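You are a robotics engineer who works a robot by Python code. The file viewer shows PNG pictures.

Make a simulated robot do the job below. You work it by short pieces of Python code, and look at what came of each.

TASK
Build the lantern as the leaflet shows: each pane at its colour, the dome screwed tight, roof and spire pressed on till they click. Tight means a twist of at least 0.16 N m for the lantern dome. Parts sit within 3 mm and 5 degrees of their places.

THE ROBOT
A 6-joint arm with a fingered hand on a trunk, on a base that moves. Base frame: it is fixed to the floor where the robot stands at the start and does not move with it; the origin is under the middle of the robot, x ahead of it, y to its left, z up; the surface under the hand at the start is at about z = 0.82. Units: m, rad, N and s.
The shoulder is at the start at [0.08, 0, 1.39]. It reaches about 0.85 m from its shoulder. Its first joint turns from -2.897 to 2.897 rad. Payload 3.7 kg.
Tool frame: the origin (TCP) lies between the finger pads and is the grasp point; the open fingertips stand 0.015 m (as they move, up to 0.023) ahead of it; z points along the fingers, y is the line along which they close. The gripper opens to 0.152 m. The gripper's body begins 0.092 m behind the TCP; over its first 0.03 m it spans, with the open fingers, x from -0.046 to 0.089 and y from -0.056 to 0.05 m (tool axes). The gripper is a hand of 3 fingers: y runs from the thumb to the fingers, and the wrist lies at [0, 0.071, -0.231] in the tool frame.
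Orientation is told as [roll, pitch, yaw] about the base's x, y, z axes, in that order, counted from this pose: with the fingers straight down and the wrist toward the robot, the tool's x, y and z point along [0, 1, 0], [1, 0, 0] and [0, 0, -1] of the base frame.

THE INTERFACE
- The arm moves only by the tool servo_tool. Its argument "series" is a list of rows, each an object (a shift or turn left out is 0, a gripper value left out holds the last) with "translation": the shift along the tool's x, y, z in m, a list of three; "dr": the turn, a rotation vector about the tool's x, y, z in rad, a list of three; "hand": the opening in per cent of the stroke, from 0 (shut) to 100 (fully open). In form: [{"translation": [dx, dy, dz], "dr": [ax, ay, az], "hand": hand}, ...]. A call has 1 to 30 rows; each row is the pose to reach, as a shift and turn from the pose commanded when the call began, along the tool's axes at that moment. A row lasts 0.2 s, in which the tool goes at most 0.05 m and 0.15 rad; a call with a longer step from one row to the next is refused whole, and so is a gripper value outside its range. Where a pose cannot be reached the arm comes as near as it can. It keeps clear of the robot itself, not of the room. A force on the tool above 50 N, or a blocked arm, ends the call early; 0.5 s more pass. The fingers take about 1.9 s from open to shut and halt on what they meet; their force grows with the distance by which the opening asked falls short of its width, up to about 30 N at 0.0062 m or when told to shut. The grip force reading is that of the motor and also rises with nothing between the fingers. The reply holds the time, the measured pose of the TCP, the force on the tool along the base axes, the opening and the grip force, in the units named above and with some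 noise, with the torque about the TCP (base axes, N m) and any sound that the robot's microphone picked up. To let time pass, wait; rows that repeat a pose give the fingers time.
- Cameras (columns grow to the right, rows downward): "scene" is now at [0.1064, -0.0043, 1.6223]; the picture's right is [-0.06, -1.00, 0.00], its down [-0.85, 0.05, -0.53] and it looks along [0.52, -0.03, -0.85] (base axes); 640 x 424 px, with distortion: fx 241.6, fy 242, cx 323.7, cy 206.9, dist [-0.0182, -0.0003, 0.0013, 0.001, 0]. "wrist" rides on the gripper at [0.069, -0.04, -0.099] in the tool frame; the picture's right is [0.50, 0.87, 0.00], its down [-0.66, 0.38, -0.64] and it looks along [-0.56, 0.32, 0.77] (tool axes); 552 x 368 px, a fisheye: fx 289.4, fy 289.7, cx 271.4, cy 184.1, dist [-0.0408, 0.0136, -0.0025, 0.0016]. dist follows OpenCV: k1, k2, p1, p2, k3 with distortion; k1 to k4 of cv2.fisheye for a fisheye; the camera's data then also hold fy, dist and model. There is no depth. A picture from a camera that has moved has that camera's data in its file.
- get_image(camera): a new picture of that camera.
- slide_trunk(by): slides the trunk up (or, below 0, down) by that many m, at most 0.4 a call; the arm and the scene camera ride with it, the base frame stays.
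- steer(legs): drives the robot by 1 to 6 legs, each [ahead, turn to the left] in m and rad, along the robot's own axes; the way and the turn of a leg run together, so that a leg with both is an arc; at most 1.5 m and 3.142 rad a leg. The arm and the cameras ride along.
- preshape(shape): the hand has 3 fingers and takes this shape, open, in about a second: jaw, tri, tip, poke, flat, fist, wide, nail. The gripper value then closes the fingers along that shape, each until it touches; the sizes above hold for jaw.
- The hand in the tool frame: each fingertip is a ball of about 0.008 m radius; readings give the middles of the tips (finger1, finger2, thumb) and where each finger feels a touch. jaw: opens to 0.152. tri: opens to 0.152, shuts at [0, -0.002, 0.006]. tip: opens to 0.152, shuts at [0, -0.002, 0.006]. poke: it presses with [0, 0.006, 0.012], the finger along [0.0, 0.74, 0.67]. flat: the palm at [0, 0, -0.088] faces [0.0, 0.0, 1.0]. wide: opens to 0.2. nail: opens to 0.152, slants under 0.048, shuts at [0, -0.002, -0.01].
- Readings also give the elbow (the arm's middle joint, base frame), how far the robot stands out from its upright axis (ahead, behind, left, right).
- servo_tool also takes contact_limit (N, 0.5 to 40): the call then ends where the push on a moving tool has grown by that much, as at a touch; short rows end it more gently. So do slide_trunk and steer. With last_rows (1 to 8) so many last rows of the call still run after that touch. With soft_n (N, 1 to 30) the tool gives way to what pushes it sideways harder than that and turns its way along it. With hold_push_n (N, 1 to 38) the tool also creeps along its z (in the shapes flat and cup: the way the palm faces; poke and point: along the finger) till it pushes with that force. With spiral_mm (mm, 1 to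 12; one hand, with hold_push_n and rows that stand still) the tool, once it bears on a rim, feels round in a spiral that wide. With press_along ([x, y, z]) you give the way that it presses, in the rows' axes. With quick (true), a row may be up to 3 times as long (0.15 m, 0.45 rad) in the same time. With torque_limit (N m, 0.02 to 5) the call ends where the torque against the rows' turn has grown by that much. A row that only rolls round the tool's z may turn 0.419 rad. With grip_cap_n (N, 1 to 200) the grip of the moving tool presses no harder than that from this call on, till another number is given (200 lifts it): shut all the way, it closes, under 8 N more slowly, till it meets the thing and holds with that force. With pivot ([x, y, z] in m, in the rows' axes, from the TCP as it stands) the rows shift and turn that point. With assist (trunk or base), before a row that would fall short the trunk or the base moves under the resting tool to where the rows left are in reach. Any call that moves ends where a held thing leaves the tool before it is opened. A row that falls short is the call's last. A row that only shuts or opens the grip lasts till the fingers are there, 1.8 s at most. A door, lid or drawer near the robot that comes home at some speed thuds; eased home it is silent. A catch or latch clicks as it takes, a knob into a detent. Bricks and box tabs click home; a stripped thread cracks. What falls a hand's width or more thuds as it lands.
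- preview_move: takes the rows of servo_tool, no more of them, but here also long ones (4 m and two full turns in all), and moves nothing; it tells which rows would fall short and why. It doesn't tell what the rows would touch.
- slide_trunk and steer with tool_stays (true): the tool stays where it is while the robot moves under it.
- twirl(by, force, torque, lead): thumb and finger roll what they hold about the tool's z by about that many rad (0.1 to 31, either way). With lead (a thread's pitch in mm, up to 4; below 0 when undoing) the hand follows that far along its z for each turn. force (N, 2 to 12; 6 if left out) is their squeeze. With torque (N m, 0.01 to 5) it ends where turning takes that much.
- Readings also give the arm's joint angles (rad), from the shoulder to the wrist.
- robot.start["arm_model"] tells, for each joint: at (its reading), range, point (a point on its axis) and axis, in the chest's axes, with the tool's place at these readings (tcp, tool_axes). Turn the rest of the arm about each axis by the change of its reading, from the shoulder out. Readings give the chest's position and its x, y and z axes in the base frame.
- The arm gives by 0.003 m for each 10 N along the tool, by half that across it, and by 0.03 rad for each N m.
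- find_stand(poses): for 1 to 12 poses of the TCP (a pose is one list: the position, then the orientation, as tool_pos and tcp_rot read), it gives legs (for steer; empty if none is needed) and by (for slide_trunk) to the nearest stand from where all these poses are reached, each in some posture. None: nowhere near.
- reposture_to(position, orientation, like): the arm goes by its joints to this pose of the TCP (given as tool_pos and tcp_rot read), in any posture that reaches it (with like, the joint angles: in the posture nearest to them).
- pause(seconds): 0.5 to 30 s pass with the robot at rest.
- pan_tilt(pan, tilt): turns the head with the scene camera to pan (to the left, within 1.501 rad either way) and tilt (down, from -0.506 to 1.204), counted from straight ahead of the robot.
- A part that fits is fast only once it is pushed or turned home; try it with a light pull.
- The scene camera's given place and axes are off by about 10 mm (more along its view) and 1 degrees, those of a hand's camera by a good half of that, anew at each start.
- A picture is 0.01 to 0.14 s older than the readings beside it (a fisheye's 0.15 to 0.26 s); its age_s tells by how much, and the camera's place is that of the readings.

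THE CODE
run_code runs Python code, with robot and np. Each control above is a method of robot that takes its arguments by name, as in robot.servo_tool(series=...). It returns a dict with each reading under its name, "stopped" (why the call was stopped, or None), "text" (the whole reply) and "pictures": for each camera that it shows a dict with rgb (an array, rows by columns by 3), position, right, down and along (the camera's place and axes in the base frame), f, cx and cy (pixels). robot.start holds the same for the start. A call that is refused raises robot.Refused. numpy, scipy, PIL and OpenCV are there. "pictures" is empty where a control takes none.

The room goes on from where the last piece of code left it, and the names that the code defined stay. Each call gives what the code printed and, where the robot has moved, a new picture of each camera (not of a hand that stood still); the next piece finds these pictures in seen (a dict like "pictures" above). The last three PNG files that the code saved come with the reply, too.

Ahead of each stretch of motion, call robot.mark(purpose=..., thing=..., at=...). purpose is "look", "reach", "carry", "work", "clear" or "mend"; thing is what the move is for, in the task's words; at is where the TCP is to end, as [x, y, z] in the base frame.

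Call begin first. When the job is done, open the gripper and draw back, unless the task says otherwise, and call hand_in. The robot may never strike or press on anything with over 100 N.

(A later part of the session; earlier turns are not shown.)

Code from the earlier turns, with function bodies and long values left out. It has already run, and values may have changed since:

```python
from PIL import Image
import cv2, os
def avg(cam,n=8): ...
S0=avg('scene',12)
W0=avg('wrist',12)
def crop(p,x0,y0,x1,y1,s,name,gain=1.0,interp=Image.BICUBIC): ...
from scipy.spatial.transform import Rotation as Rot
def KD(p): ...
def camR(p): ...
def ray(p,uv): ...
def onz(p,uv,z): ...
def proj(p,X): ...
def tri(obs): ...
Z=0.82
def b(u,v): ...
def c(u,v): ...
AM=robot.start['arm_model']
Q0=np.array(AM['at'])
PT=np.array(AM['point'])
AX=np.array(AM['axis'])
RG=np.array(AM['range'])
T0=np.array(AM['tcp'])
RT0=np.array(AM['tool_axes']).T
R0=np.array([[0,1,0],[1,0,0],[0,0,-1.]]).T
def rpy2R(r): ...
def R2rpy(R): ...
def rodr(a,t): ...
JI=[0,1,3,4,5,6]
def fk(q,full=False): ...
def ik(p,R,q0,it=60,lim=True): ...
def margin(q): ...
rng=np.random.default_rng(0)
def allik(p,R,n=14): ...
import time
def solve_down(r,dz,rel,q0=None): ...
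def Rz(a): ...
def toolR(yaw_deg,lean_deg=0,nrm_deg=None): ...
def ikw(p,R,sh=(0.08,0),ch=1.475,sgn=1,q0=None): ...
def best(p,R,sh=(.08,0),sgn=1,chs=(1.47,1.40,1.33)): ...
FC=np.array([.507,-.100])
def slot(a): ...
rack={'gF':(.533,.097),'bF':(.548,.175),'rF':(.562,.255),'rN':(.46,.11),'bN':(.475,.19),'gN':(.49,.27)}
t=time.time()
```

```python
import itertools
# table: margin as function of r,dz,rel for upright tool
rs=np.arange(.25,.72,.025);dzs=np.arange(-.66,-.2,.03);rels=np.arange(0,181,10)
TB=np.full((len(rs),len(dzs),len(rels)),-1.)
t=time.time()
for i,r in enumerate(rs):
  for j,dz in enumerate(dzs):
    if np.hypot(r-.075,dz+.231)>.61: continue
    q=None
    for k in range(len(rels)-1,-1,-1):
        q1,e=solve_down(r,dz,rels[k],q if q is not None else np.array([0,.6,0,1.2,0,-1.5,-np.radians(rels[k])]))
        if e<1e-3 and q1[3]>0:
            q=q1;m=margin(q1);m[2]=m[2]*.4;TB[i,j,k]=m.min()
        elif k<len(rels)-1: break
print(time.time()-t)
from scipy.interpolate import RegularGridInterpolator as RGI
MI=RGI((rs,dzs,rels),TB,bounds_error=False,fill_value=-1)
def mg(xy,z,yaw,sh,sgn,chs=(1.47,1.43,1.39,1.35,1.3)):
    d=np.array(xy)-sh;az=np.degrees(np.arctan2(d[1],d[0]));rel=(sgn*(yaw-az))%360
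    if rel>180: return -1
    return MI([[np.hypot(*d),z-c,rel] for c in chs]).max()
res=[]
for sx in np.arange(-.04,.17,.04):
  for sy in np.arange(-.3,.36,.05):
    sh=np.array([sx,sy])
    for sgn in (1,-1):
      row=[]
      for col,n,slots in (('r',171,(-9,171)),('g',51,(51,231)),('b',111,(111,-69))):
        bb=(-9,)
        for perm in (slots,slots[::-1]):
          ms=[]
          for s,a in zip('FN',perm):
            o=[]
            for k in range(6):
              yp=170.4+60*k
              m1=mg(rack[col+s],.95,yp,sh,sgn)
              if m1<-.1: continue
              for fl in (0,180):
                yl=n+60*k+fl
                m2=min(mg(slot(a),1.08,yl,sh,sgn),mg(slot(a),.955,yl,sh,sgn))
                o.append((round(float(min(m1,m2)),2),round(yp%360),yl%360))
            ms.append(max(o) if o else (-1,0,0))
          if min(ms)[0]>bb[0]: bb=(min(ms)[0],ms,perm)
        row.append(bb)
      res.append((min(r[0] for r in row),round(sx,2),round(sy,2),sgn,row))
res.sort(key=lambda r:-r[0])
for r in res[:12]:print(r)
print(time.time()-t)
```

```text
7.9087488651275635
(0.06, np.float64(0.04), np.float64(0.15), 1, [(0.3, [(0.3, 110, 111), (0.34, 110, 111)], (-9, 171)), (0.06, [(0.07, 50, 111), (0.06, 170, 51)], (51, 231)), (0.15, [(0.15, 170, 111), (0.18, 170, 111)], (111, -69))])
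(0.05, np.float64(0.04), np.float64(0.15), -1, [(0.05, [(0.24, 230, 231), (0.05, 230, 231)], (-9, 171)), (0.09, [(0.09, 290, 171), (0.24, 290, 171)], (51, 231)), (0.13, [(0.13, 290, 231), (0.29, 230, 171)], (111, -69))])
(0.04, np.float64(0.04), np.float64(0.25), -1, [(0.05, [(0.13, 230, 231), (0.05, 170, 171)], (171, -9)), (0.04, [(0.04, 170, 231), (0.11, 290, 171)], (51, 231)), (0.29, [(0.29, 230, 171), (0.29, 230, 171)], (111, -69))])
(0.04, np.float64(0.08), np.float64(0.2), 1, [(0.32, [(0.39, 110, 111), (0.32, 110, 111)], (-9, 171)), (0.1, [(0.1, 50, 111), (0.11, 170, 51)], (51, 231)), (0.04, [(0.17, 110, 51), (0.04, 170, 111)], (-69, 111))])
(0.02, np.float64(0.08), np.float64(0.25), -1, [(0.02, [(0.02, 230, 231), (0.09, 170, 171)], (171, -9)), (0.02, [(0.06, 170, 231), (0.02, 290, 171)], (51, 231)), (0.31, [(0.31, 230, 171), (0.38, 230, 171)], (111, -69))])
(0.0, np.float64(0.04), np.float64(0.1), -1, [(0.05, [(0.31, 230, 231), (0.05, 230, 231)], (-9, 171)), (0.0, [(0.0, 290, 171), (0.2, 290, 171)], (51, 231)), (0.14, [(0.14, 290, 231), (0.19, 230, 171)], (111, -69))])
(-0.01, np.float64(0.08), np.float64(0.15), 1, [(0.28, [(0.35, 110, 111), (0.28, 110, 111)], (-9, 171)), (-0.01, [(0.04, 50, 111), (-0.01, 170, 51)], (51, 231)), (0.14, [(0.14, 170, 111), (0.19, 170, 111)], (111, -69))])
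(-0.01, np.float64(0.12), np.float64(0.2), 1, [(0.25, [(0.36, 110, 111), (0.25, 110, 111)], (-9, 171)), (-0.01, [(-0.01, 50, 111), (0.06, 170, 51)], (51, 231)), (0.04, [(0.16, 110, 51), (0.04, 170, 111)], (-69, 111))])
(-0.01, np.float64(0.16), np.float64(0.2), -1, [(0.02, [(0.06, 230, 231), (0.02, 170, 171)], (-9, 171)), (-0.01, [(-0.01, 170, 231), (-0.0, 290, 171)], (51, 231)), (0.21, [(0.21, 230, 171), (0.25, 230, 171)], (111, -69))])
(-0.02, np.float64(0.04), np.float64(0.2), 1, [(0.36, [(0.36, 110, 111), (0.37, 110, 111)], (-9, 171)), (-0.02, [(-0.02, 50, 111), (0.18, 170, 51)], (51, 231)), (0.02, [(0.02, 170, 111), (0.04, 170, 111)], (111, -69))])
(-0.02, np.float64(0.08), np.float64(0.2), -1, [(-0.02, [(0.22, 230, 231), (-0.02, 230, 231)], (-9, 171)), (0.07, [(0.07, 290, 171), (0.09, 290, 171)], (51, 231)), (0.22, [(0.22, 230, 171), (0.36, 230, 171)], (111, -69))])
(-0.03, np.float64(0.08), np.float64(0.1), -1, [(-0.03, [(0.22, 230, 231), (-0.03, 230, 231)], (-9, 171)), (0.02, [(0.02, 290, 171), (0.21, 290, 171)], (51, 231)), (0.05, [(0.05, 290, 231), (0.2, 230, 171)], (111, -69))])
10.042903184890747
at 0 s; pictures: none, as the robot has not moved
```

```python
# fast analytic IK (spherical wrist), elbow-down branch, q6<0 branch
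SH=np.array([.0799,0,0]);WRp=PT[5].copy();WT=RT0.T@(WRp-T0)
print('wrist in tool',WT)
az0=np.arctan2(WRp[1],WRp[0]-SH[0])
def plane(v): return np.array([np.hypot(v[0]-SH[0],v[1]),v[2]])
E2=plane(PT[3]);W2=plane(WRp);L1=np.linalg.norm(E2);L2=np.linalg.norm(W2-E2)
a1_0=np.arctan2(E2[1],E2[0]);a2_0=np.arctan2(*(W2-E2)[::-1]);
ax5=AX[4]/np.linalg.norm(AX[4]);p5_0=np.arcsin(ax5[2])
a7t=RT0.T@AX[6];a7t/=np.linalg.norm(a7t)
def aik(pc,R):
    w=pc+R@WT;az=np.arctan2(w[1],w[0]-SH[0]);h=plane(w);d=np.linalg.norm(h)
    c=(d*d-L1*L1-L2*L2)/(2*L1*L2)
    if c>1 or c<-1: return None
    e=np.arccos(c);a1=np.arctan2(h[1],h[0])-np.arctan2(L2*np.sin(e),L1+L2*np.cos(e));a2=a1+e
    q=np.zeros(7);q[0]=Q0[0]-(az-az0);q[1]=Q0[1]+a1-a1_0;q[3]=Q0[3]+(a2-a1)-(a2_0-a1_0)
    p5=p5_0+a2-a2_0;f=np.array([np.cos(az)*np.cos(p5),np.sin(az)*np.cos(p5),np.sin(p5)])
    g=R@a7t;q[5]=-np.arccos(np.clip(f@g,-1,1))
    n=np.cross(g,f);n/=np.linalg.norm(n);n0=np.array([np.sin(az),-np.cos(az),0])
    q[4]=np.arctan2(np.cross(n0,n)@f,n0@n)
    nt=R.T@n;nt0=RT0.T@AX[5]
    q[6]=(Q0[6]+np.arctan2(np.cross(nt,nt0)@a7t,nt@nt0)+np.pi)%(2*np.pi)-np.pi
    return q
print(aik(T0+[-.03,0,0],RT0),ik(T0+[-.03,0,0],RT0,Q0,lim=False))
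pp=np.array([.505,-.1,-.45]);RR=toolR(111);print(aik(pp,RR),ikw([.505,-.1,1.025],RR))
def mq(q):
    if q is None: return -1
    m=margin(q);return min(m[4],m[5],.4*(m[2]-.1))
def stroke(xy,zs,R,sh,chs=(1.472,1.44,1.41,1.38,1.35,1.32,1.29)):
    o=[]
    for ch in chs:
        qs=[aik(np.array([xy[0]-sh[0]+.0799,xy[1]-sh[1],z-ch]),R) for z in zs]
        if any(q is None for q in qs) or qs[0][6]*qs[-1][6]<0: continue
        o.append((min(mq(q) for q in qs),ch,int(-np.sign(qs[0][6]))))
    return max(o) if o else (-1,0,0)
COL={'r':(171,(-9,171)),'g':(51,(51,231)),'b':(111,(111,-69))}
def opts(col,s,a,sh,leans=(0,-10,10),shp=None):
    n=COL[col][0];o=[]
    for k in range(6):
      for lean in leans:
        m1=stroke(rack[col+s],(.925,.965),toolR(170.4+60*k,lean,170.4),sh if shp is None else shp)
        if m1[0]<0: continue
        for fl in (0,180):
            m2=stroke(slot(a),(.955,1.075),toolR(n+60*k+fl,lean,n+fl),sh)
            if m2[0]>0 and m1[2]==m2[2]: o.append((round(min(m1[0],m2[0]),2),(170+60*k)%360,(n+60*k+fl)%360,lean,m1[1],m2[1],m1[2]))
    return sorted(o,reverse=True)
for sh in [(.08,0),(.03,0),(.04,.07),(0,.08),(.04,.15),(.07,.17),(.08,.2),(.04,.2)]:
    print(sh)
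    for col in 'rgb':
        for s in 'FN':
            print('  ',col+s,[(a,[tuple(float(x) for x in o) for o in opts(col,s,a,sh)[:1]]) for a in COL[col][1]])
```

```text
wrist in tool [ 0.      0.0706 -0.2306]
[-0.6256  1.0088  0.      0.8396  0.5664 -2.3645  0.9304] (array([-0.6256,  1.5315,  0.    , -0.368 ,  0.3923, -1.7495,  0.5784]), np.float64(1.8953163399182288e-07))
[ 0.0848  0.3571  0.      1.6865 -0.6202 -1.6702 -2.2059] (array([ 0.0845,  0.3573,  0.    ,  1.6865, -0.6206, -1.6704, -2.2056]), np.float64(0.3366844142025198))
(0.08, 0)
   rF [(-9, [(0.27, 230.0, 231.0, -10.0, 1.44, 1.472, -1.0)]), (171, [(0.12, 110.0, 111.0, 0.0, 1.38, 1.472, 1.0)])]
   rN [(-9, [(0.27, 230.0, 231.0, -10.0, 1.472, 1.472, -1.0)]), (171, [(0.12, 110.0, 111.0, 10.0, 1.472, 1.472, 1.0)])]
   gF [(51, []), (231, [(0.06, 290.0, 171.0, -10.0, 1.472, 1.472, -1.0)])]
   gN [(51, []), (231, [(0.06, 290.0, 171.0, -10.0, 1.44, 1.472, -1.0)])]
   bF [(111, [(0.19, 290.0, 231.0, -10.0, 1.44, 1.472, -1.0)]), (-69, [(0.3, 170.0, 111.0, 0.0, 1.472, 1.472, 1.0)])]
   bN [(111, [(0.19, 290.0, 231.0, -10.0, 1.472, 1.472, -1.0)]), (-69, [(0.3, 170.0, 111.0, 0.0, 1.472, 1.472, 1.0)])]
(0.03, 0)
   rF [(-9, [(0.3, 230.0, 231.0, 0.0, 1.35, 1.44, -1.0)]), (171, [(0.16, 230.0, 231.0, -10.0, 1.35, 1.472, -1.0)])]
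   rN [(-9, [(0.3, 230.0, 231.0, 0.0, 1.472, 1.44, -1.0)]), (171, [(0.22, 110.0, 111.0, 10.0, 1.472, 1.472, 1.0)])]
   gF [(51, []), (231, [(0.03, 290.0, 171.0, -10.0, 1.44, 1.472, -1.0)])]
   gN [(51, []), (231, [(0.03, 290.0, 171.0, -10.0, 1.41, 1.472, -1.0)])]
   bF [(111, [(0.26, 170.0, 111.0, -10.0, 1.41, 1.472, 1.0)]), (-69, [(0.37, 170.0, 111.0, 0.0, 1.41, 1.472, 1.0)])]
   bN [(111, [(0.26, 290.0, 231.0, -10.0, 1.472, 1.472, -1.0)]), (-69, [(0.37, 170.0, 111.0, 0.0, 1.472, 1.472, 1.0)])]
(0.04, 0.07)
   rF [(-9, [(0.26, 230.0, 231.0, 10.0, 1.35, 1.44, -1.0)]), (171, [(0.21, 110.0, 111.0, -10.0, 1.38, 1.472, 1.0)])]
   rN [(-9, [(0.32, 110.0, 111.0, -10.0, 1.472, 1.44, 1.0)]), (171, [(0.27, 110.0, 111.0, 10.0, 1.472, 1.472, 1.0)])]
   gF [(51, []), (231, [(0.12, 290.0, 171.0, 10.0, 1.44, 1.472, -1.0)])]
   gN [(51, []), (231, [(0.18, 290.0, 171.0, -10.0, 1.472, 1.472, -1.0)])]
   bF [(111, [(0.25, 170.0, 111.0, 0.0, 1.472, 1.472, 1.0)]), (-69, [(0.34, 170.0, 111.0, 0.0, 1.472, 1.44, 1.0)])]
   bN [(111, [(0.25, 170.0, 111.0, 0.0, 1.472, 1.472, 1.0)]), (-69, [(0.35, 170.0, 111.0, 0.0, 1.472, 1.44, 1.0)])]
(0, 0.08)
   rF [(-9, [(0.24, 110.0, 111.0, -10.0, 1.32, 1.35, 1.0)]), (171, [(0.24, 110.0, 111.0, -10.0, 1.32, 1.472, 1.0)])]
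   rN [(-9, [(0.33, 110.0, 111.0, 10.0, 1.472, 1.32, 1.0)]), (171, [(0.33, 110.0, 111.0, 10.0, 1.472, 1.472, 1.0)])]
   gF [(51, []), (231, [(0.1, 290.0, 171.0, 10.0, 1.38, 1.472, -1.0)])]
   gN [(51, []), (231, [(0.17, 290.0, 171.0, -10.0, 1.41, 1.472, -1.0)])]
   bF [(111, [(0.29, 170.0, 111.0, 10.0, 1.41, 1.472, 1.0)]), (-69, [(0.29, 170.0, 111.0, 0.0, 1.44, 1.38, 1.0)])]
   bN [(111, [(0.33, 170.0, 111.0, 0.0, 1.472, 1.472, 1.0)]), (-69, [(0.35, 170.0, 111.0, 0.0, 1.472, 1.38, 1.0)])]
(0.04, 0.15)
   rF [(-9, [(0.31, 110.0, 111.0, -10.0, 1.41, 1.35, 1.0)]), (171, [(0.33, 110.0, 111.0, -10.0, 1.41, 1.472, 1.0)])]
   rN [(-9, [(0.38, 110.0, 111.0, 10.0, 1.472, 1.35, 1.0)]), (171, [(0.33, 110.0, 111.0, -10.0, 1.472, 1.472, 1.0)])]
   gF [(51, [(0.07, 290.0, 171.0, 10.0, 1.44, 1.472, -1.0)]), (231, [(0.07, 290.0, 171.0, 10.0, 1.44, 1.472, -1.0)])]
   gN [(51, [(0.12, 290.0, 171.0, -10.0, 1.472, 1.472, -1.0)]), (231, [(0.21, 290.0, 171.0, 10.0, 1.472, 1.472, -1.0)])]
   bF [(111, [(0.19, 170.0, 111.0, 10.0, 1.472, 1.472, 1.0)]), (-69, [(0.31, 230.0, 171.0, -10.0, 1.41, 1.472, -1.0)])]
   bN [(111, [(0.21, 170.0, 111.0, 10.0, 1.472, 1.472, 1.0)]), (-69, [(0.31, 230.0, 171.0, -10.0, 1.472, 1.472, -1.0)])]
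(0.07, 0.17)
   rF [(-9, [(0.33, 110.0, 111.0, 0.0, 1.44, 1.38, 1.0)]), (171, [(0.3, 110.0, 111.0, -10.0, 1.44, 1.472, 1.0)])]
   rN [(-9, [(0.35, 110.0, 111.0, 10.0, 1.472, 1.38, 1.0)]), (171, [(0.3, 110.0, 111.0, -10.0, 1.472, 1.472, 1.0)])]
   gF [(51, [(0.06, 290.0, 171.0, 10.0, 1.472, 1.472, -1.0)]), (231, [(0.06, 290.0, 171.0, 10.0, 1.472, 1.472, -1.0)])]
   gN [(51, [(0.12, 290.0, 171.0, -10.0, 1.472, 1.472, -1.0)]), (231, [(0.12, 290.0, 171.0, -10.0, 1.472, 1.472, -1.0)])]
   bF [(111, [(0.18, 230.0, 171.0, -10.0, 1.44, 1.472, -1.0)]), (-69, [(0.34, 230.0, 171.0, -10.0, 1.44, 1.472, -1.0)])]
   bN [(111, [(0.18, 230.0, 171.0, -10.0, 1.472, 1.472, -1.0)]), (-69, [(0.32, 230.0, 171.0, -10.0, 1.472, 1.472, -1.0)])]
(0.08, 0.2)
   rF [(-9, [(0.35, 110.0, 111.0, -10.0, 1.472, 1.38, 1.0)]), (171, [(0.32, 110.0, 111.0, -10.0, 1.472, 1.472, 1.0)])]
   rN [(-9, [(0.33, 110.0, 111.0, 10.0, 1.472, 1.38, 1.0)]), (171, [(0.29, 110.0, 111.0, 0.0, 1.472, 1.472, 1.0)])]
   gF [(51, [(0.06, 50.0, 111.0, -10.0, 1.472, 1.44, 1.0)]), (231, [(0.06, 50.0, 111.0, -10.0, 1.472, 1.472, 1.0)])]
   gN [(51, [(0.08, 170.0, 51.0, -10.0, 1.472, 1.472, 1.0)]), (231, [(0.16, 170.0, 51.0, -10.0, 1.472, 1.472, 1.0)])]
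   bF [(111, [(0.24, 230.0, 171.0, -10.0, 1.44, 1.472, -1.0)]), (-69, [(0.36, 230.0, 171.0, -10.0, 1.44, 1.44, -1.0)])]
   bN [(111, [(0.24, 230.0, 171.0, -10.0, 1.472, 1.472, -1.0)]), (-69, [(0.32, 230.0, 171.0, -10.0, 1.472, 1.44, -1.0)])]
(0.04, 0.2)
   rF [(-9, [(0.32, 110.0, 111.0, 0.0, 1.41, 1.29, 1.0)]), (171, [(0.35, 110.0, 111.0, -10.0, 1.41, 1.472, 1.0)])]
   rN [(-9, [(0.37, 110.0, 111.0, 10.0, 1.472, 1.29, 1.0)]), (171, [(0.35, 110.0, 111.0, 0.0, 1.472, 1.472, 1.0)])]
   gF [(51, [(0.09, 50.0, 111.0, -10.0, 1.44, 1.38, 1.0)]), (231, [(0.09, 50.0, 111.0, -10.0, 1.44, 1.41, 1.0)])]
   gN [(51, [(0.13, 290.0, 171.0, 10.0, 1.472, 1.44, -1.0)]), (231, [(0.21, 170.0, 51.0, -10.0, 1.472, 1.472, 1.0)])]
   bF [(111, [(0.22, 230.0, 171.0, -10.0, 1.38, 1.472, -1.0)]), (-69, [(0.31, 230.0, 171.0, 0.0, 1.41, 1.38, -1.0)])]
   bN [(111, [(0.22, 230.0, 171.0, -10.0, 1.472, 1.472, -1.0)]), (-69, [(0.31, 230.0, 171.0, 0.0, 1.472, 1.38, -1.0)])]
at 0 s; pictures: none, as the robot has not moved
```

```python
from scipy.spatial.transform import Slerp
last=robot.start
def pose(r=None):
    r=r or last; return np.array(r['tool_pos'],float),rpy2R(r['tcp_rot'])
def chestT(r=None):
    r=r or last; return np.array(r['chest position'],float),np.array(r['chest axes'],float).T
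def qof(p,R,r=None):
    c,Rc=chestT(r); return aik(Rc.T@(p-c),Rc.T@R)
def rows_from(poses,hands=None,base=None):
    p0,Rb=base or pose();rows=[]
    for i,(p,R) in enumerate(poses):
        row={'translation':(Rb.T@(p-p0)).tolist(),'dr':Rot.from_matrix(Rb.T@R).as_rotvec().tolist()}
        if hands is not None and hands[i] is not None: row['hand']=float(hands[i])
        rows.append(row)
    return rows
def show(r):
    print({k:r[k] for k in r if k not in('text','pictures','trunk travel left (down, up)','stands out','chest axes','elbow','shape','head pan, tilt')})
# leaflet top
for z in (1.0,1.03,1.06,1.09):
    a=onz(S0,[(325.5,119),(450.5,127)],z);print(z,a.ravel(),np.linalg.norm(a[0]-a[1]))
def tilted(yaw,tilt,toward):
    a=np.array([np.sin(np.radians(toward)),-np.cos(np.radians(toward)),0])
    return rodr(a,np.radians(tilt))@toolR(yaw)
print(tilted(0,20,0)[:,2])
p1=np.array([.49,.12,1.06]);R1=tilted(125,16,10)
q1=qof(p1,R1);print(q1,margin(q1))
p2=np.array([.47,-.16,1.05]);R2=tilted(118,10,-20)
q2=qof(p2,R2);print(q2,margin(q2))
qa=np.array(last['joint angles']);c,Rc=chestT()
tips=np.array([[.073,.042,.014],[-.073,.042,.014],[0,-.084,.014],[.069,-.04,-.099]])
path=[]
for s in np.linspace(0,1,11):
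    x,R=fk(qa+(q1-qa)*s);x=x+c;path.append((x,R));print(round(s,1),x,np.degrees(R2rpy(R)).round(),(x+tips@R.T)[:,2].min().round(3))
print(robot.preview_move(series=rows_from(path[1:]))['text'])
```

```text
1.0 [ 0.8931 -0.0578  1.      0.8208 -0.5336  1.    ] 0.4812796460047326
1.03 [ 0.8552 -0.0552  1.03    0.7864 -0.5081  1.03  ] 0.4580779918505595
1.06 [ 0.8173 -0.0526  1.06    0.752  -0.4826  1.06  ] 0.43487633769638634
1.09 [ 0.7793 -0.0501  1.09    0.7175 -0.4571  1.09  ] 0.41167468354221304
[ 0.342   0.     -0.9397]
[-0.4968  0.3928  0.      2.0969 -0.8547 -1.9456 -2.1456] [2.3656 1.5448 0.4687 2.0076 0.0616 0.8564]
[ 0.2588  0.3392  0.      2.1659 -0.5157 -1.7782 -2.5774] [2.6036 1.4911 0.3998 2.3466 0.2289 0.4246]
0.0 [0.5    0.3336 1.0437] [-0.  0.  0.] 1.03
0.1 [0.5401 0.3458 1.0312] [  6. -10.  13.] 1.004
0.2 [0.5695 0.3525 1.026 ] [  7. -19.  26.] 0.986
0.3 [0.588  0.3521 1.0255] [  5. -27.  41.] 0.975
0.4 [0.5963 0.3437 1.0273] [ -2. -31.  58.] 0.972
0.5 [0.5956 0.3265 1.0298] [-10. -31.  75.] 0.975
0.6 [0.5875 0.3005 1.0327] [-17. -27.  90.] 0.983
0.7 [0.5728 0.2659 1.0364] [-21. -20. 103.] 0.995
0.8 [0.552  0.2234 1.0415] [-21. -11. 112.] 1.011
0.9 [0.5247 0.1742 1.0492] [-19.  -2. 119.] 1.013
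1.0 [0.4899 0.1199 1.06  ] [-15.   7. 124.] 1.023
every row is in reach
fingertips at the last pose, as now bent (base frame): [[0.411, 0.113, 1.032], [0.525, 0.196, 1.068], [0.539, 0.051, 1.064]]
at 0 s; pictures: scene, wrist
```

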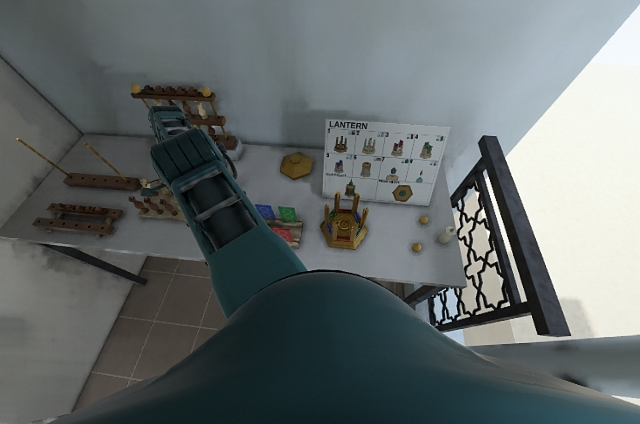

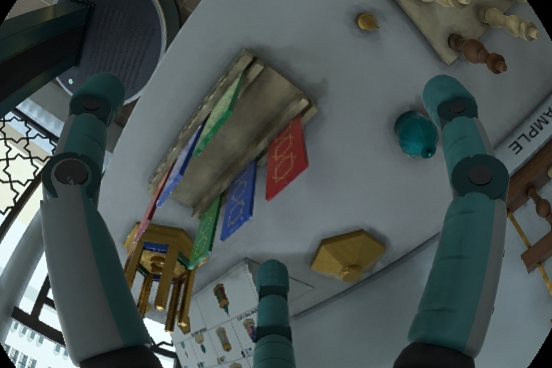

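```python
def ease(n,flat=.5):
    # trapezoid-like speed profile, n samples ending at 1
    t=(np.arange(n)+.5)/n;a=(1-flat)/2
    v=np.minimum(1,np.minimum(t,1-t)/max(a,1e-6)*.8+.2);return np.cumsum(v)/v.sum()
def resample(path,vt=.04,vr=.13,flat=.5,nmin=2):
    # path: dense list of (p,R) starting at the present pose
    P=np.array([p for p,R in path]);RR=Rot.from_matrix([R for p,R in path])
    d=np.maximum(np.linalg.norm(np.diff(P,axis=0),axis=1)/vt,(RR[1:]*RR[:-1].inv()).magnitude()/vr)+1e-9
    s=np.r_[0,np.cumsum(d)];n=nmin
    while np.diff(np.r_[0,ease(n,flat)]).max()*s[-1]>1: n+=1
    u=np.clip(ease(n,flat)*s[-1],0,s[-1]);sl=Slerp(s,RR)
    return [(np.array([np.interp(x,s,P[:,k]) for k in range(3)]),sl(x).as_matrix()) for x in u]
LOG=[]
def do(rows,**kw):
    global last
    r=robot.servo_tool(series=rows,**kw);last=r;LOG.append(r);return r
def brief(r=None):
    r=r or last;p,R=pose(r)
    print('t',r['t'],'stop',r['stopped'],'pos',p,'rpy',np.degrees(r['tcp_rot']).round(2),'F',r['ft_force'],'T',r['wrist_torque'],'w',r['gripper_width'],'g',r['grip_force'],'\n  q',r['joint angles'],'chest',r['chest position'],{k:r[k] for k in r if k not in robot.start})
p0,Rb=pose()
path=[]
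for s in np.linspace(0,1,60):
    x,R=fk(qa+(q1-qa)*s);path.append((x+c,R))
off=p0-path[0][0];path=[(x+off*(1-s)+[0,0,.02*np.sin(np.pi*s)],R) for (x,R),s in zip(path,np.linspace(0,1,60))]
ps=resample(path,vr=.14);rows=rows_from(ps);print(len(rows))
pv=robot.preview_move(series=rows)['text'];print(pv)
if 'every row is in reach' in pv:
    robot.mark(purpose='reach',thing='candle',at=[.44,-.455,.875])
    r=do(rows);print(r['text'])
    W1=avg('wrist',6);S1=avg('scene',6);crop(W1,0,0,552,368,2.5,'a.png',1.3)
```

```text
23
would fall short: row 8, 9, 10, 11, 12, 13, 14, 15, 16, 17, 18, 19, 20, 21, 22, 23 (row 8: joint 3 at its end (1 is at the shoulder); short by 0.008 m and 0.14 rad; another posture of the arm reaches the last pose; with assist the robot looks for a place from which the rows are in reach)
fingertips at the last pose, as now bent (base frame): [[0.411, 0.113, 1.032], [0.525, 0.196, 1.068], [0.539, 0.051, 1.064]]
at 0 s; pictures: scene, wrist
```

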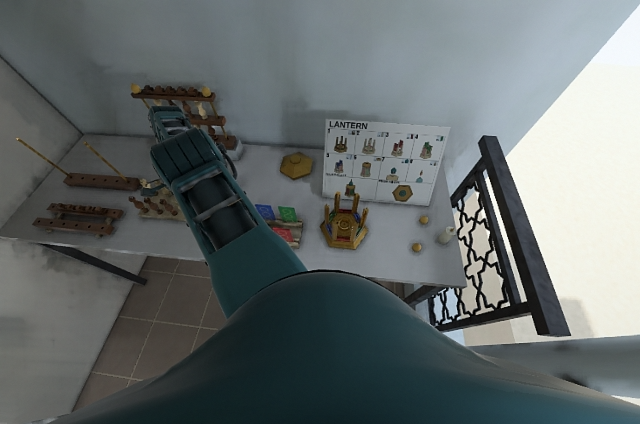

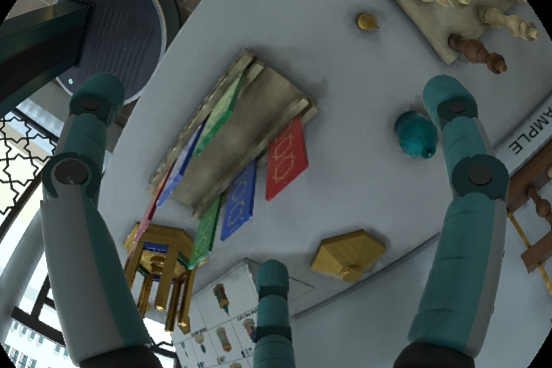

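```python
robot.mark(purpose='reach',thing='candle',at=[.44,-.455,.875])
r=robot.reposture_to(position=p1.tolist(),orientation=R2rpy(R1).tolist(),like=q1.tolist());last=r;print(r['text'])
W1=avg('wrist',6);S1=avg('scene',6);crop(W1,0,0,552,368,2.5,'a.png',1.3)
```

```text
t: 3.8
tool_pos: [0.4904, 0.1206, 1.0604]
tcp_rot: [-0.259, 0.116, 2.172]
ft_force: [0.2, 0.2, -0.3]
wrist_torque: [-0.02, -0.02, 0.02]
gripper_width: 0.152
grip_force: 0.1
shape: jaw
fingertips: [[0.0728, 0.0421, 0.0066], [-0.0728, 0.0428, 0.0062], [-0.0002, -0.0836, 0.0057]]
joint angles: [-0.494, 0.389, 0.0, 2.098, -0.848, -1.939, -2.143]
elbow: [0.2213, 0.0797, 1.084]
trunk travel left (down, up): [-0.75, 0.09]
robot x, y, heading: [0.0016, -0.0003, 0.003]
stands out: [0.553, 0.268, 0.304, 0.304]
chest position: [0.0005, 0.0002, 1.3882]
chest axes: [[1.0, 0.0, 0.0], [0.0, 1.0, 0.0], [0.0, 0.0, 1.0]]
head pan, tilt: [-0.059, 1.018]
at 4 s; pictures: scene, wrist, a.png
```

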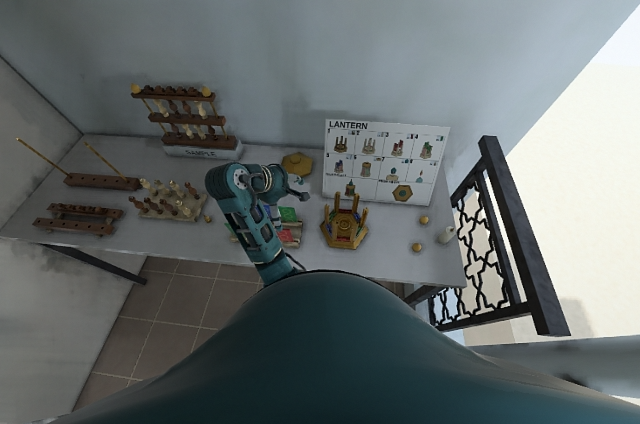

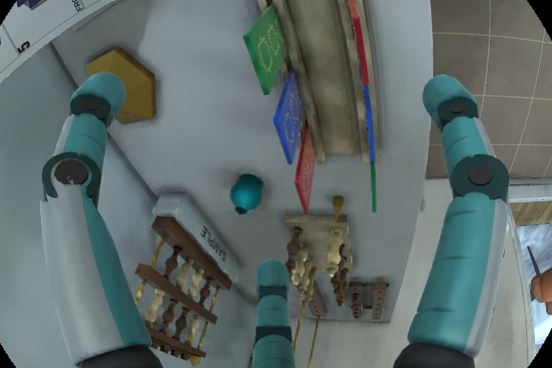

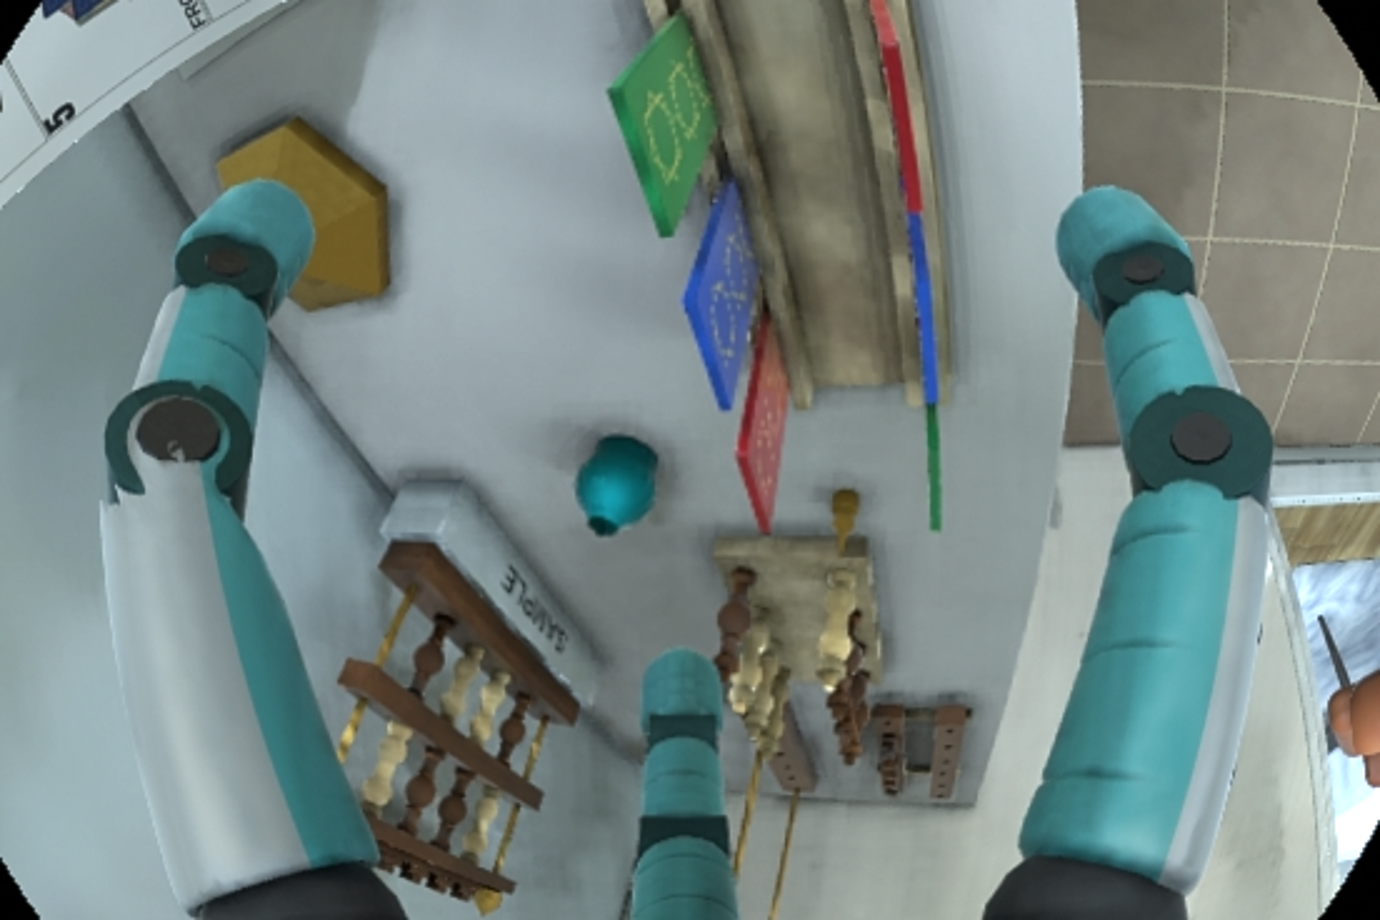

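```python
def line(p0,R0_,p1,R1_,n=30):
    sl=Slerp([0,1],Rot.from_matrix([R0_,R1_]))
    return [(p0+(p1-p0)*s,sl(s).as_matrix()) for s in np.linspace(0,1,n)]
def minmargin(ps):
    qs=[qof(p,R) for p,R in ps]
    if any(q is None for q in qs): return None
    qs=np.array(qs);return dict(q4=(qs[:,3].min().round(2),qs[:,3].max().round(2)),q6=qs[:,5].min().round(2),q7=(qs[:,6].min().round(2),qs[:,6].max().round(2)))
def move(path,hand=None,vt=.04,vr=.13,flat=.5,hold=0,check=True,**kw):
    ps=resample(path,vt,vr,flat);ps=ps+[ps[-1]]*hold
    n=len(ps)
    hands=None
    if hand is not None:
        hands=hand(np.arange(1,n+1)/n) if callable(hand) else [hand]*n
    rows=rows_from(ps,hands,base=path[0])
    if check:
        pv=robot.preview_move(series=rows)['text']
        if 'every row is in reach' not in pv: print(minmargin(ps));raise RuntimeError(pv)
    r=do(rows,**kw);brief(r);return r
p0,Rb=pose()
p2=np.array([.47,-.17,1.05]);R2=tilted(115,8,-20)
path=line(p0,Rb,p2,R2);print(minmargin(path))
move(path)
W2=avg('wrist',8);S2=avg('scene',6);crop(W2,0,0,552,368,2.5,'a.png',1.3)
```

```text
{'q4': (np.float64(2.1), np.float64(2.22)), 'q6': np.float64(-1.94), 'q7': (np.float64(-2.57), np.float64(-2.15))}
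t 6.4 stop None pos [ 0.4674 -0.1719  1.0511] rpy [ -5.56   6.02 114.36] F [-0.4, 0.4, 0.2] T [-0.01, 0.01, 0.01] w 0.152 g 0.0 
  q [0.284, 0.372, 0.0, 2.126, -0.536, -1.813, -2.567] chest [0.0005, 0.0001, 1.3882] {"joints allow a turn about the tool's z of": [0.349, -0.524]}
at 6 s; pictures: scene, wrist, a.png
```

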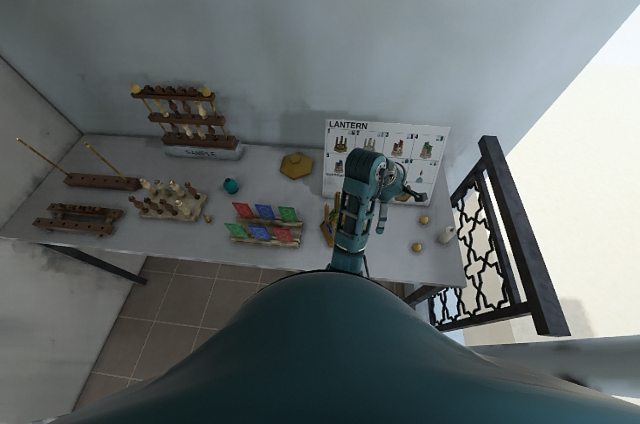

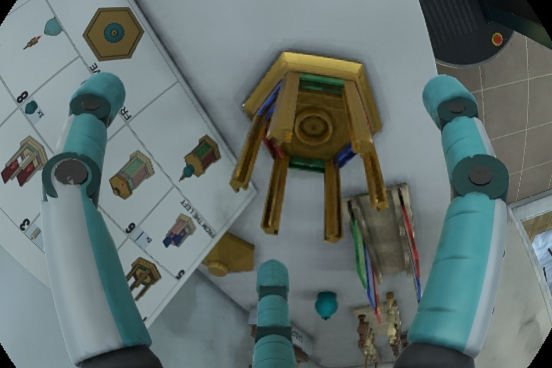

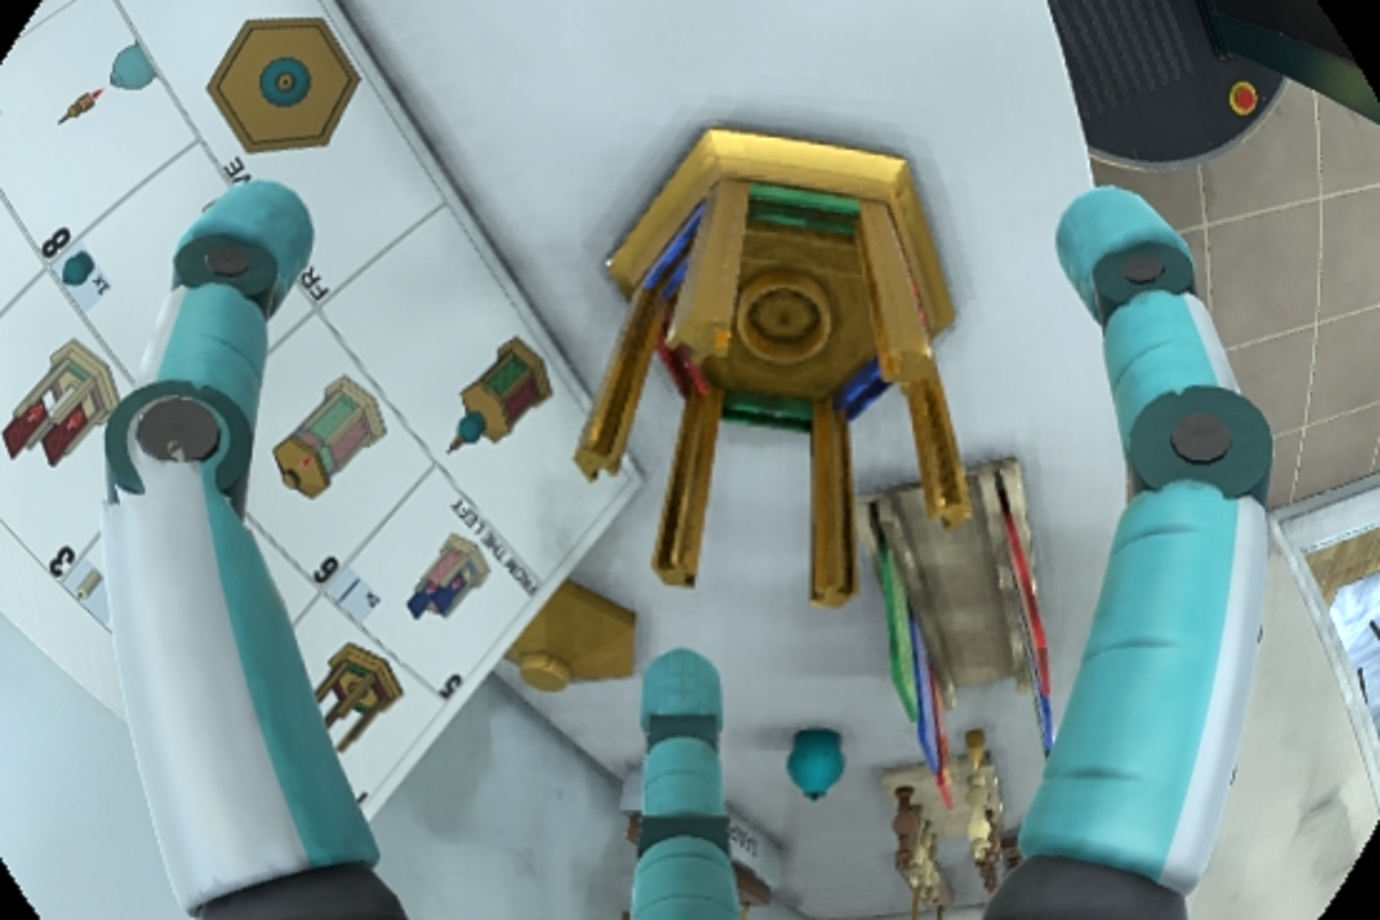

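```python
print('pred',p1+R1@Rb.T@(p2-p0),np.degrees(R2rpy(R1@Rb.T@R2)),np.degrees(R2rpy(R2)))
def planeview(p,O,ex,ey,w,h,res,name=None,gain=1.2):
    u,v=np.meshgrid(np.arange(int(w/res))*res,np.arange(int(h/res))*res)
    X=O+u[...,None]*ex+v[...,None]*ey
    uv=proj(p,X.reshape(-1,3)).reshape(*u.shape,2).astype(np.float32)
    im=cv2.remap(p['rgb'],uv[...,0],uv[...,1],cv2.INTER_CUBIC);im=np.clip(im*float(gain),0,255).astype(np.uint8)
    if name: Image.fromarray(im).save(name)
    return im
BL=np.array([.6476,-.0296,.82]);BR=np.array([.5809,-.446,.82]);TL=np.array([.795,-.051,1.078])
ex=(BR-BL)/np.linalg.norm(BR-BL);ey=(BL-TL)/np.linalg.norm(BL-TL)
planeview(W2,TL-.01*ex-.01*ey,ex,ey,.44,.32,.0003,'a.png')
crop(W2,220,40,400,250,6,'b.png',1.6)
crop(S2,190,140,320,255,9,'c.png',1.5)
```

```text
pred [ 0.4679 -0.1705  1.0506] [ -5.4152   5.7359 114.4116] [ -5.6753   5.6476 114.7198]
at 6 s; pictures: a.png, b.png, c.png
```

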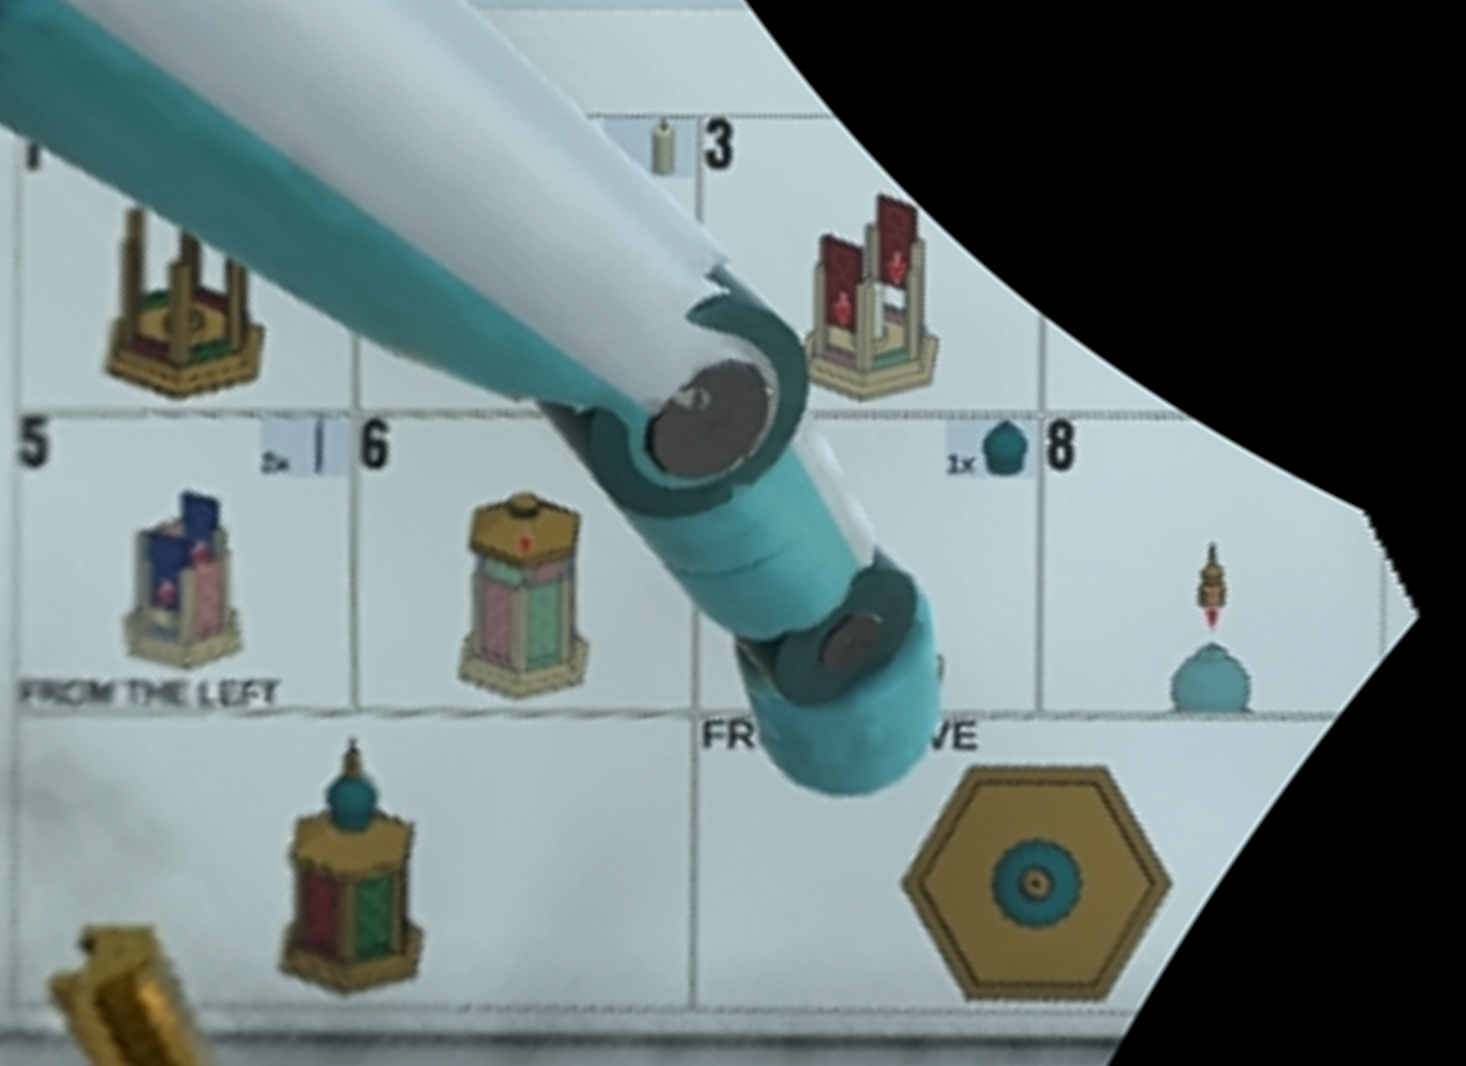

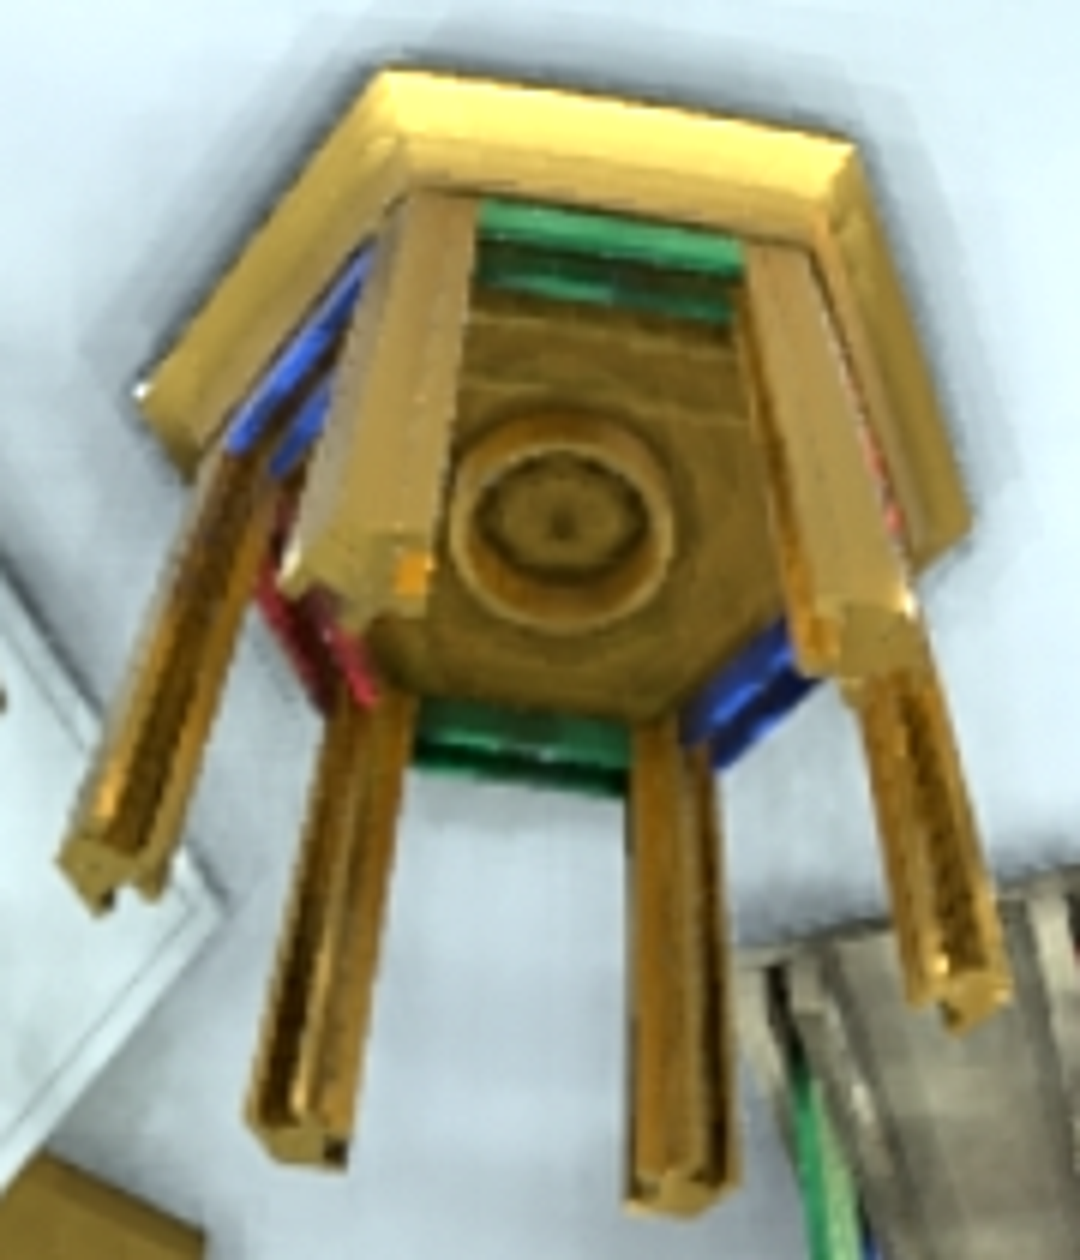

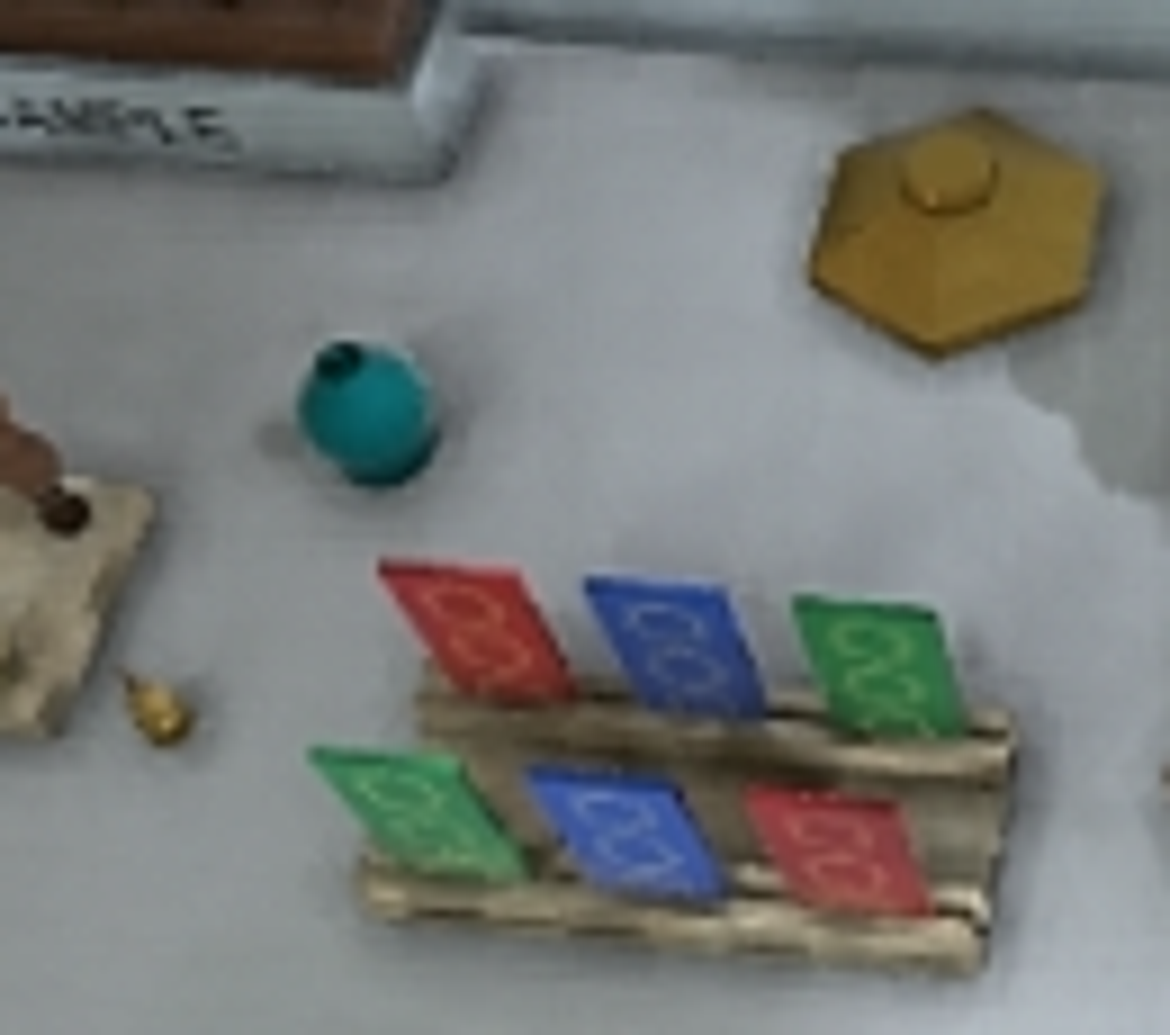

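```python
from PIL import ImageDraw
def toolcam(W,r):
    p,R=pose(r);return R.T@(W['position']-p),R.T@camR(W)
print(toolcam(W0,robot.start));print(toolcam(W2,last))
def zoom(p,x0,y0,x1,y1,s,name=None,gain=1.3,pts=None,lines=None,grid=10):
    a=np.clip(p['rgb'].astype(float)*gain,0,255).astype(np.uint8)
    im=Image.fromarray(a).crop((x0,y0,x1,y1)).resize((int((x1-x0)*s),int((y1-y0)*s)),Image.BICUBIC);d=ImageDraw.Draw(im)
    f=lambda uv:((uv[0]+.5-x0)*s,(uv[1]+.5-y0)*s)
    if grid:
        for x in range(-(-x0//grid)*grid,x1,grid):
            X=f((x,0))[0];d.line([(X,0),(X,6)],fill=(255,255,0));d.text((X+2,6),str(x),fill=(255,255,0))
        for y in range(-(-y0//grid)*grid,y1,grid):
            Y=f((0,y))[1];d.line([(0,Y),(6,Y)],fill=(255,255,0));d.text((8,Y-5),str(y),fill=(255,255,0))
    if lines is not None:
        for L in lines: d.line([f(q) for q in L],fill=(255,0,255),width=1)
    if pts is not None:
        for q in pts:
            X,Y=f(q);d.line([(X-4,Y),(X+4,Y)],fill=(255,0,0));d.line([(X,Y-4),(X,Y+4)],fill=(255,0,0))
    if name: im.save(name)
    return im
def hcat(ims,name):
    W=sum(i.width for i in ims)+6*(len(ims)-1);H=max(i.height for i in ims);o=Image.new('RGB',(W,H));x=0
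    for i in ims:o.paste(i,(x,0));x+=i.width+6
    o.save(name)
def sphere_outline(p,X,r,n=40):
    d=X-p['position'];L=np.linalg.norm(d);d/=L;a=np.cross(d,[0.3,0.2,1]);a/=np.linalg.norm(a);b_=np.cross(d,a)
    t=np.linspace(0,2*np.pi,n);rr=r*np.sqrt(1-(r/L)**2)
    return proj(p,X-d*r*r/L+rr*(np.outer(np.cos(t),a)+np.outer(np.sin(t),b_)))
p,R=pose();TP=np.array(last['fingertips'])
L=[sphere_outline(W2,p+R@t,.008) for t in TP];print([proj(W2,p+R@t) for t in TP])
hcat([zoom(W2,60,60,140,140,6,lines=L),zoom(W2,232,240,312,320,6,lines=L),zoom(W2,410,60,490,140,6,lines=L)],'a.png')
zoom(W0,120,60,320,280,6,'b.png',1.6,grid=0)
zoom(W1,230,0,390,220,6,'c.png',1.3,grid=0)
```

```text
(array([ 0.0692, -0.0398, -0.0987]), array([[ 0.5022, -0.6606, -0.5581],
       [ 0.8648,  0.3842,  0.3234],
       [ 0.0008, -0.645 ,  0.7642]]))
(array([ 0.0691, -0.041 , -0.0993]), array([[ 0.4975, -0.6631, -0.5593],
       [ 0.8675,  0.3797,  0.3214],
       [-0.0008, -0.6451,  0.7641]]))
[array([[439.9092,  94.5959]]), array([[274.3932, 270.8097]]), array([[106.3403,  96.5175]])]
at 6 s; pictures: a.png, b.png, c.png
```

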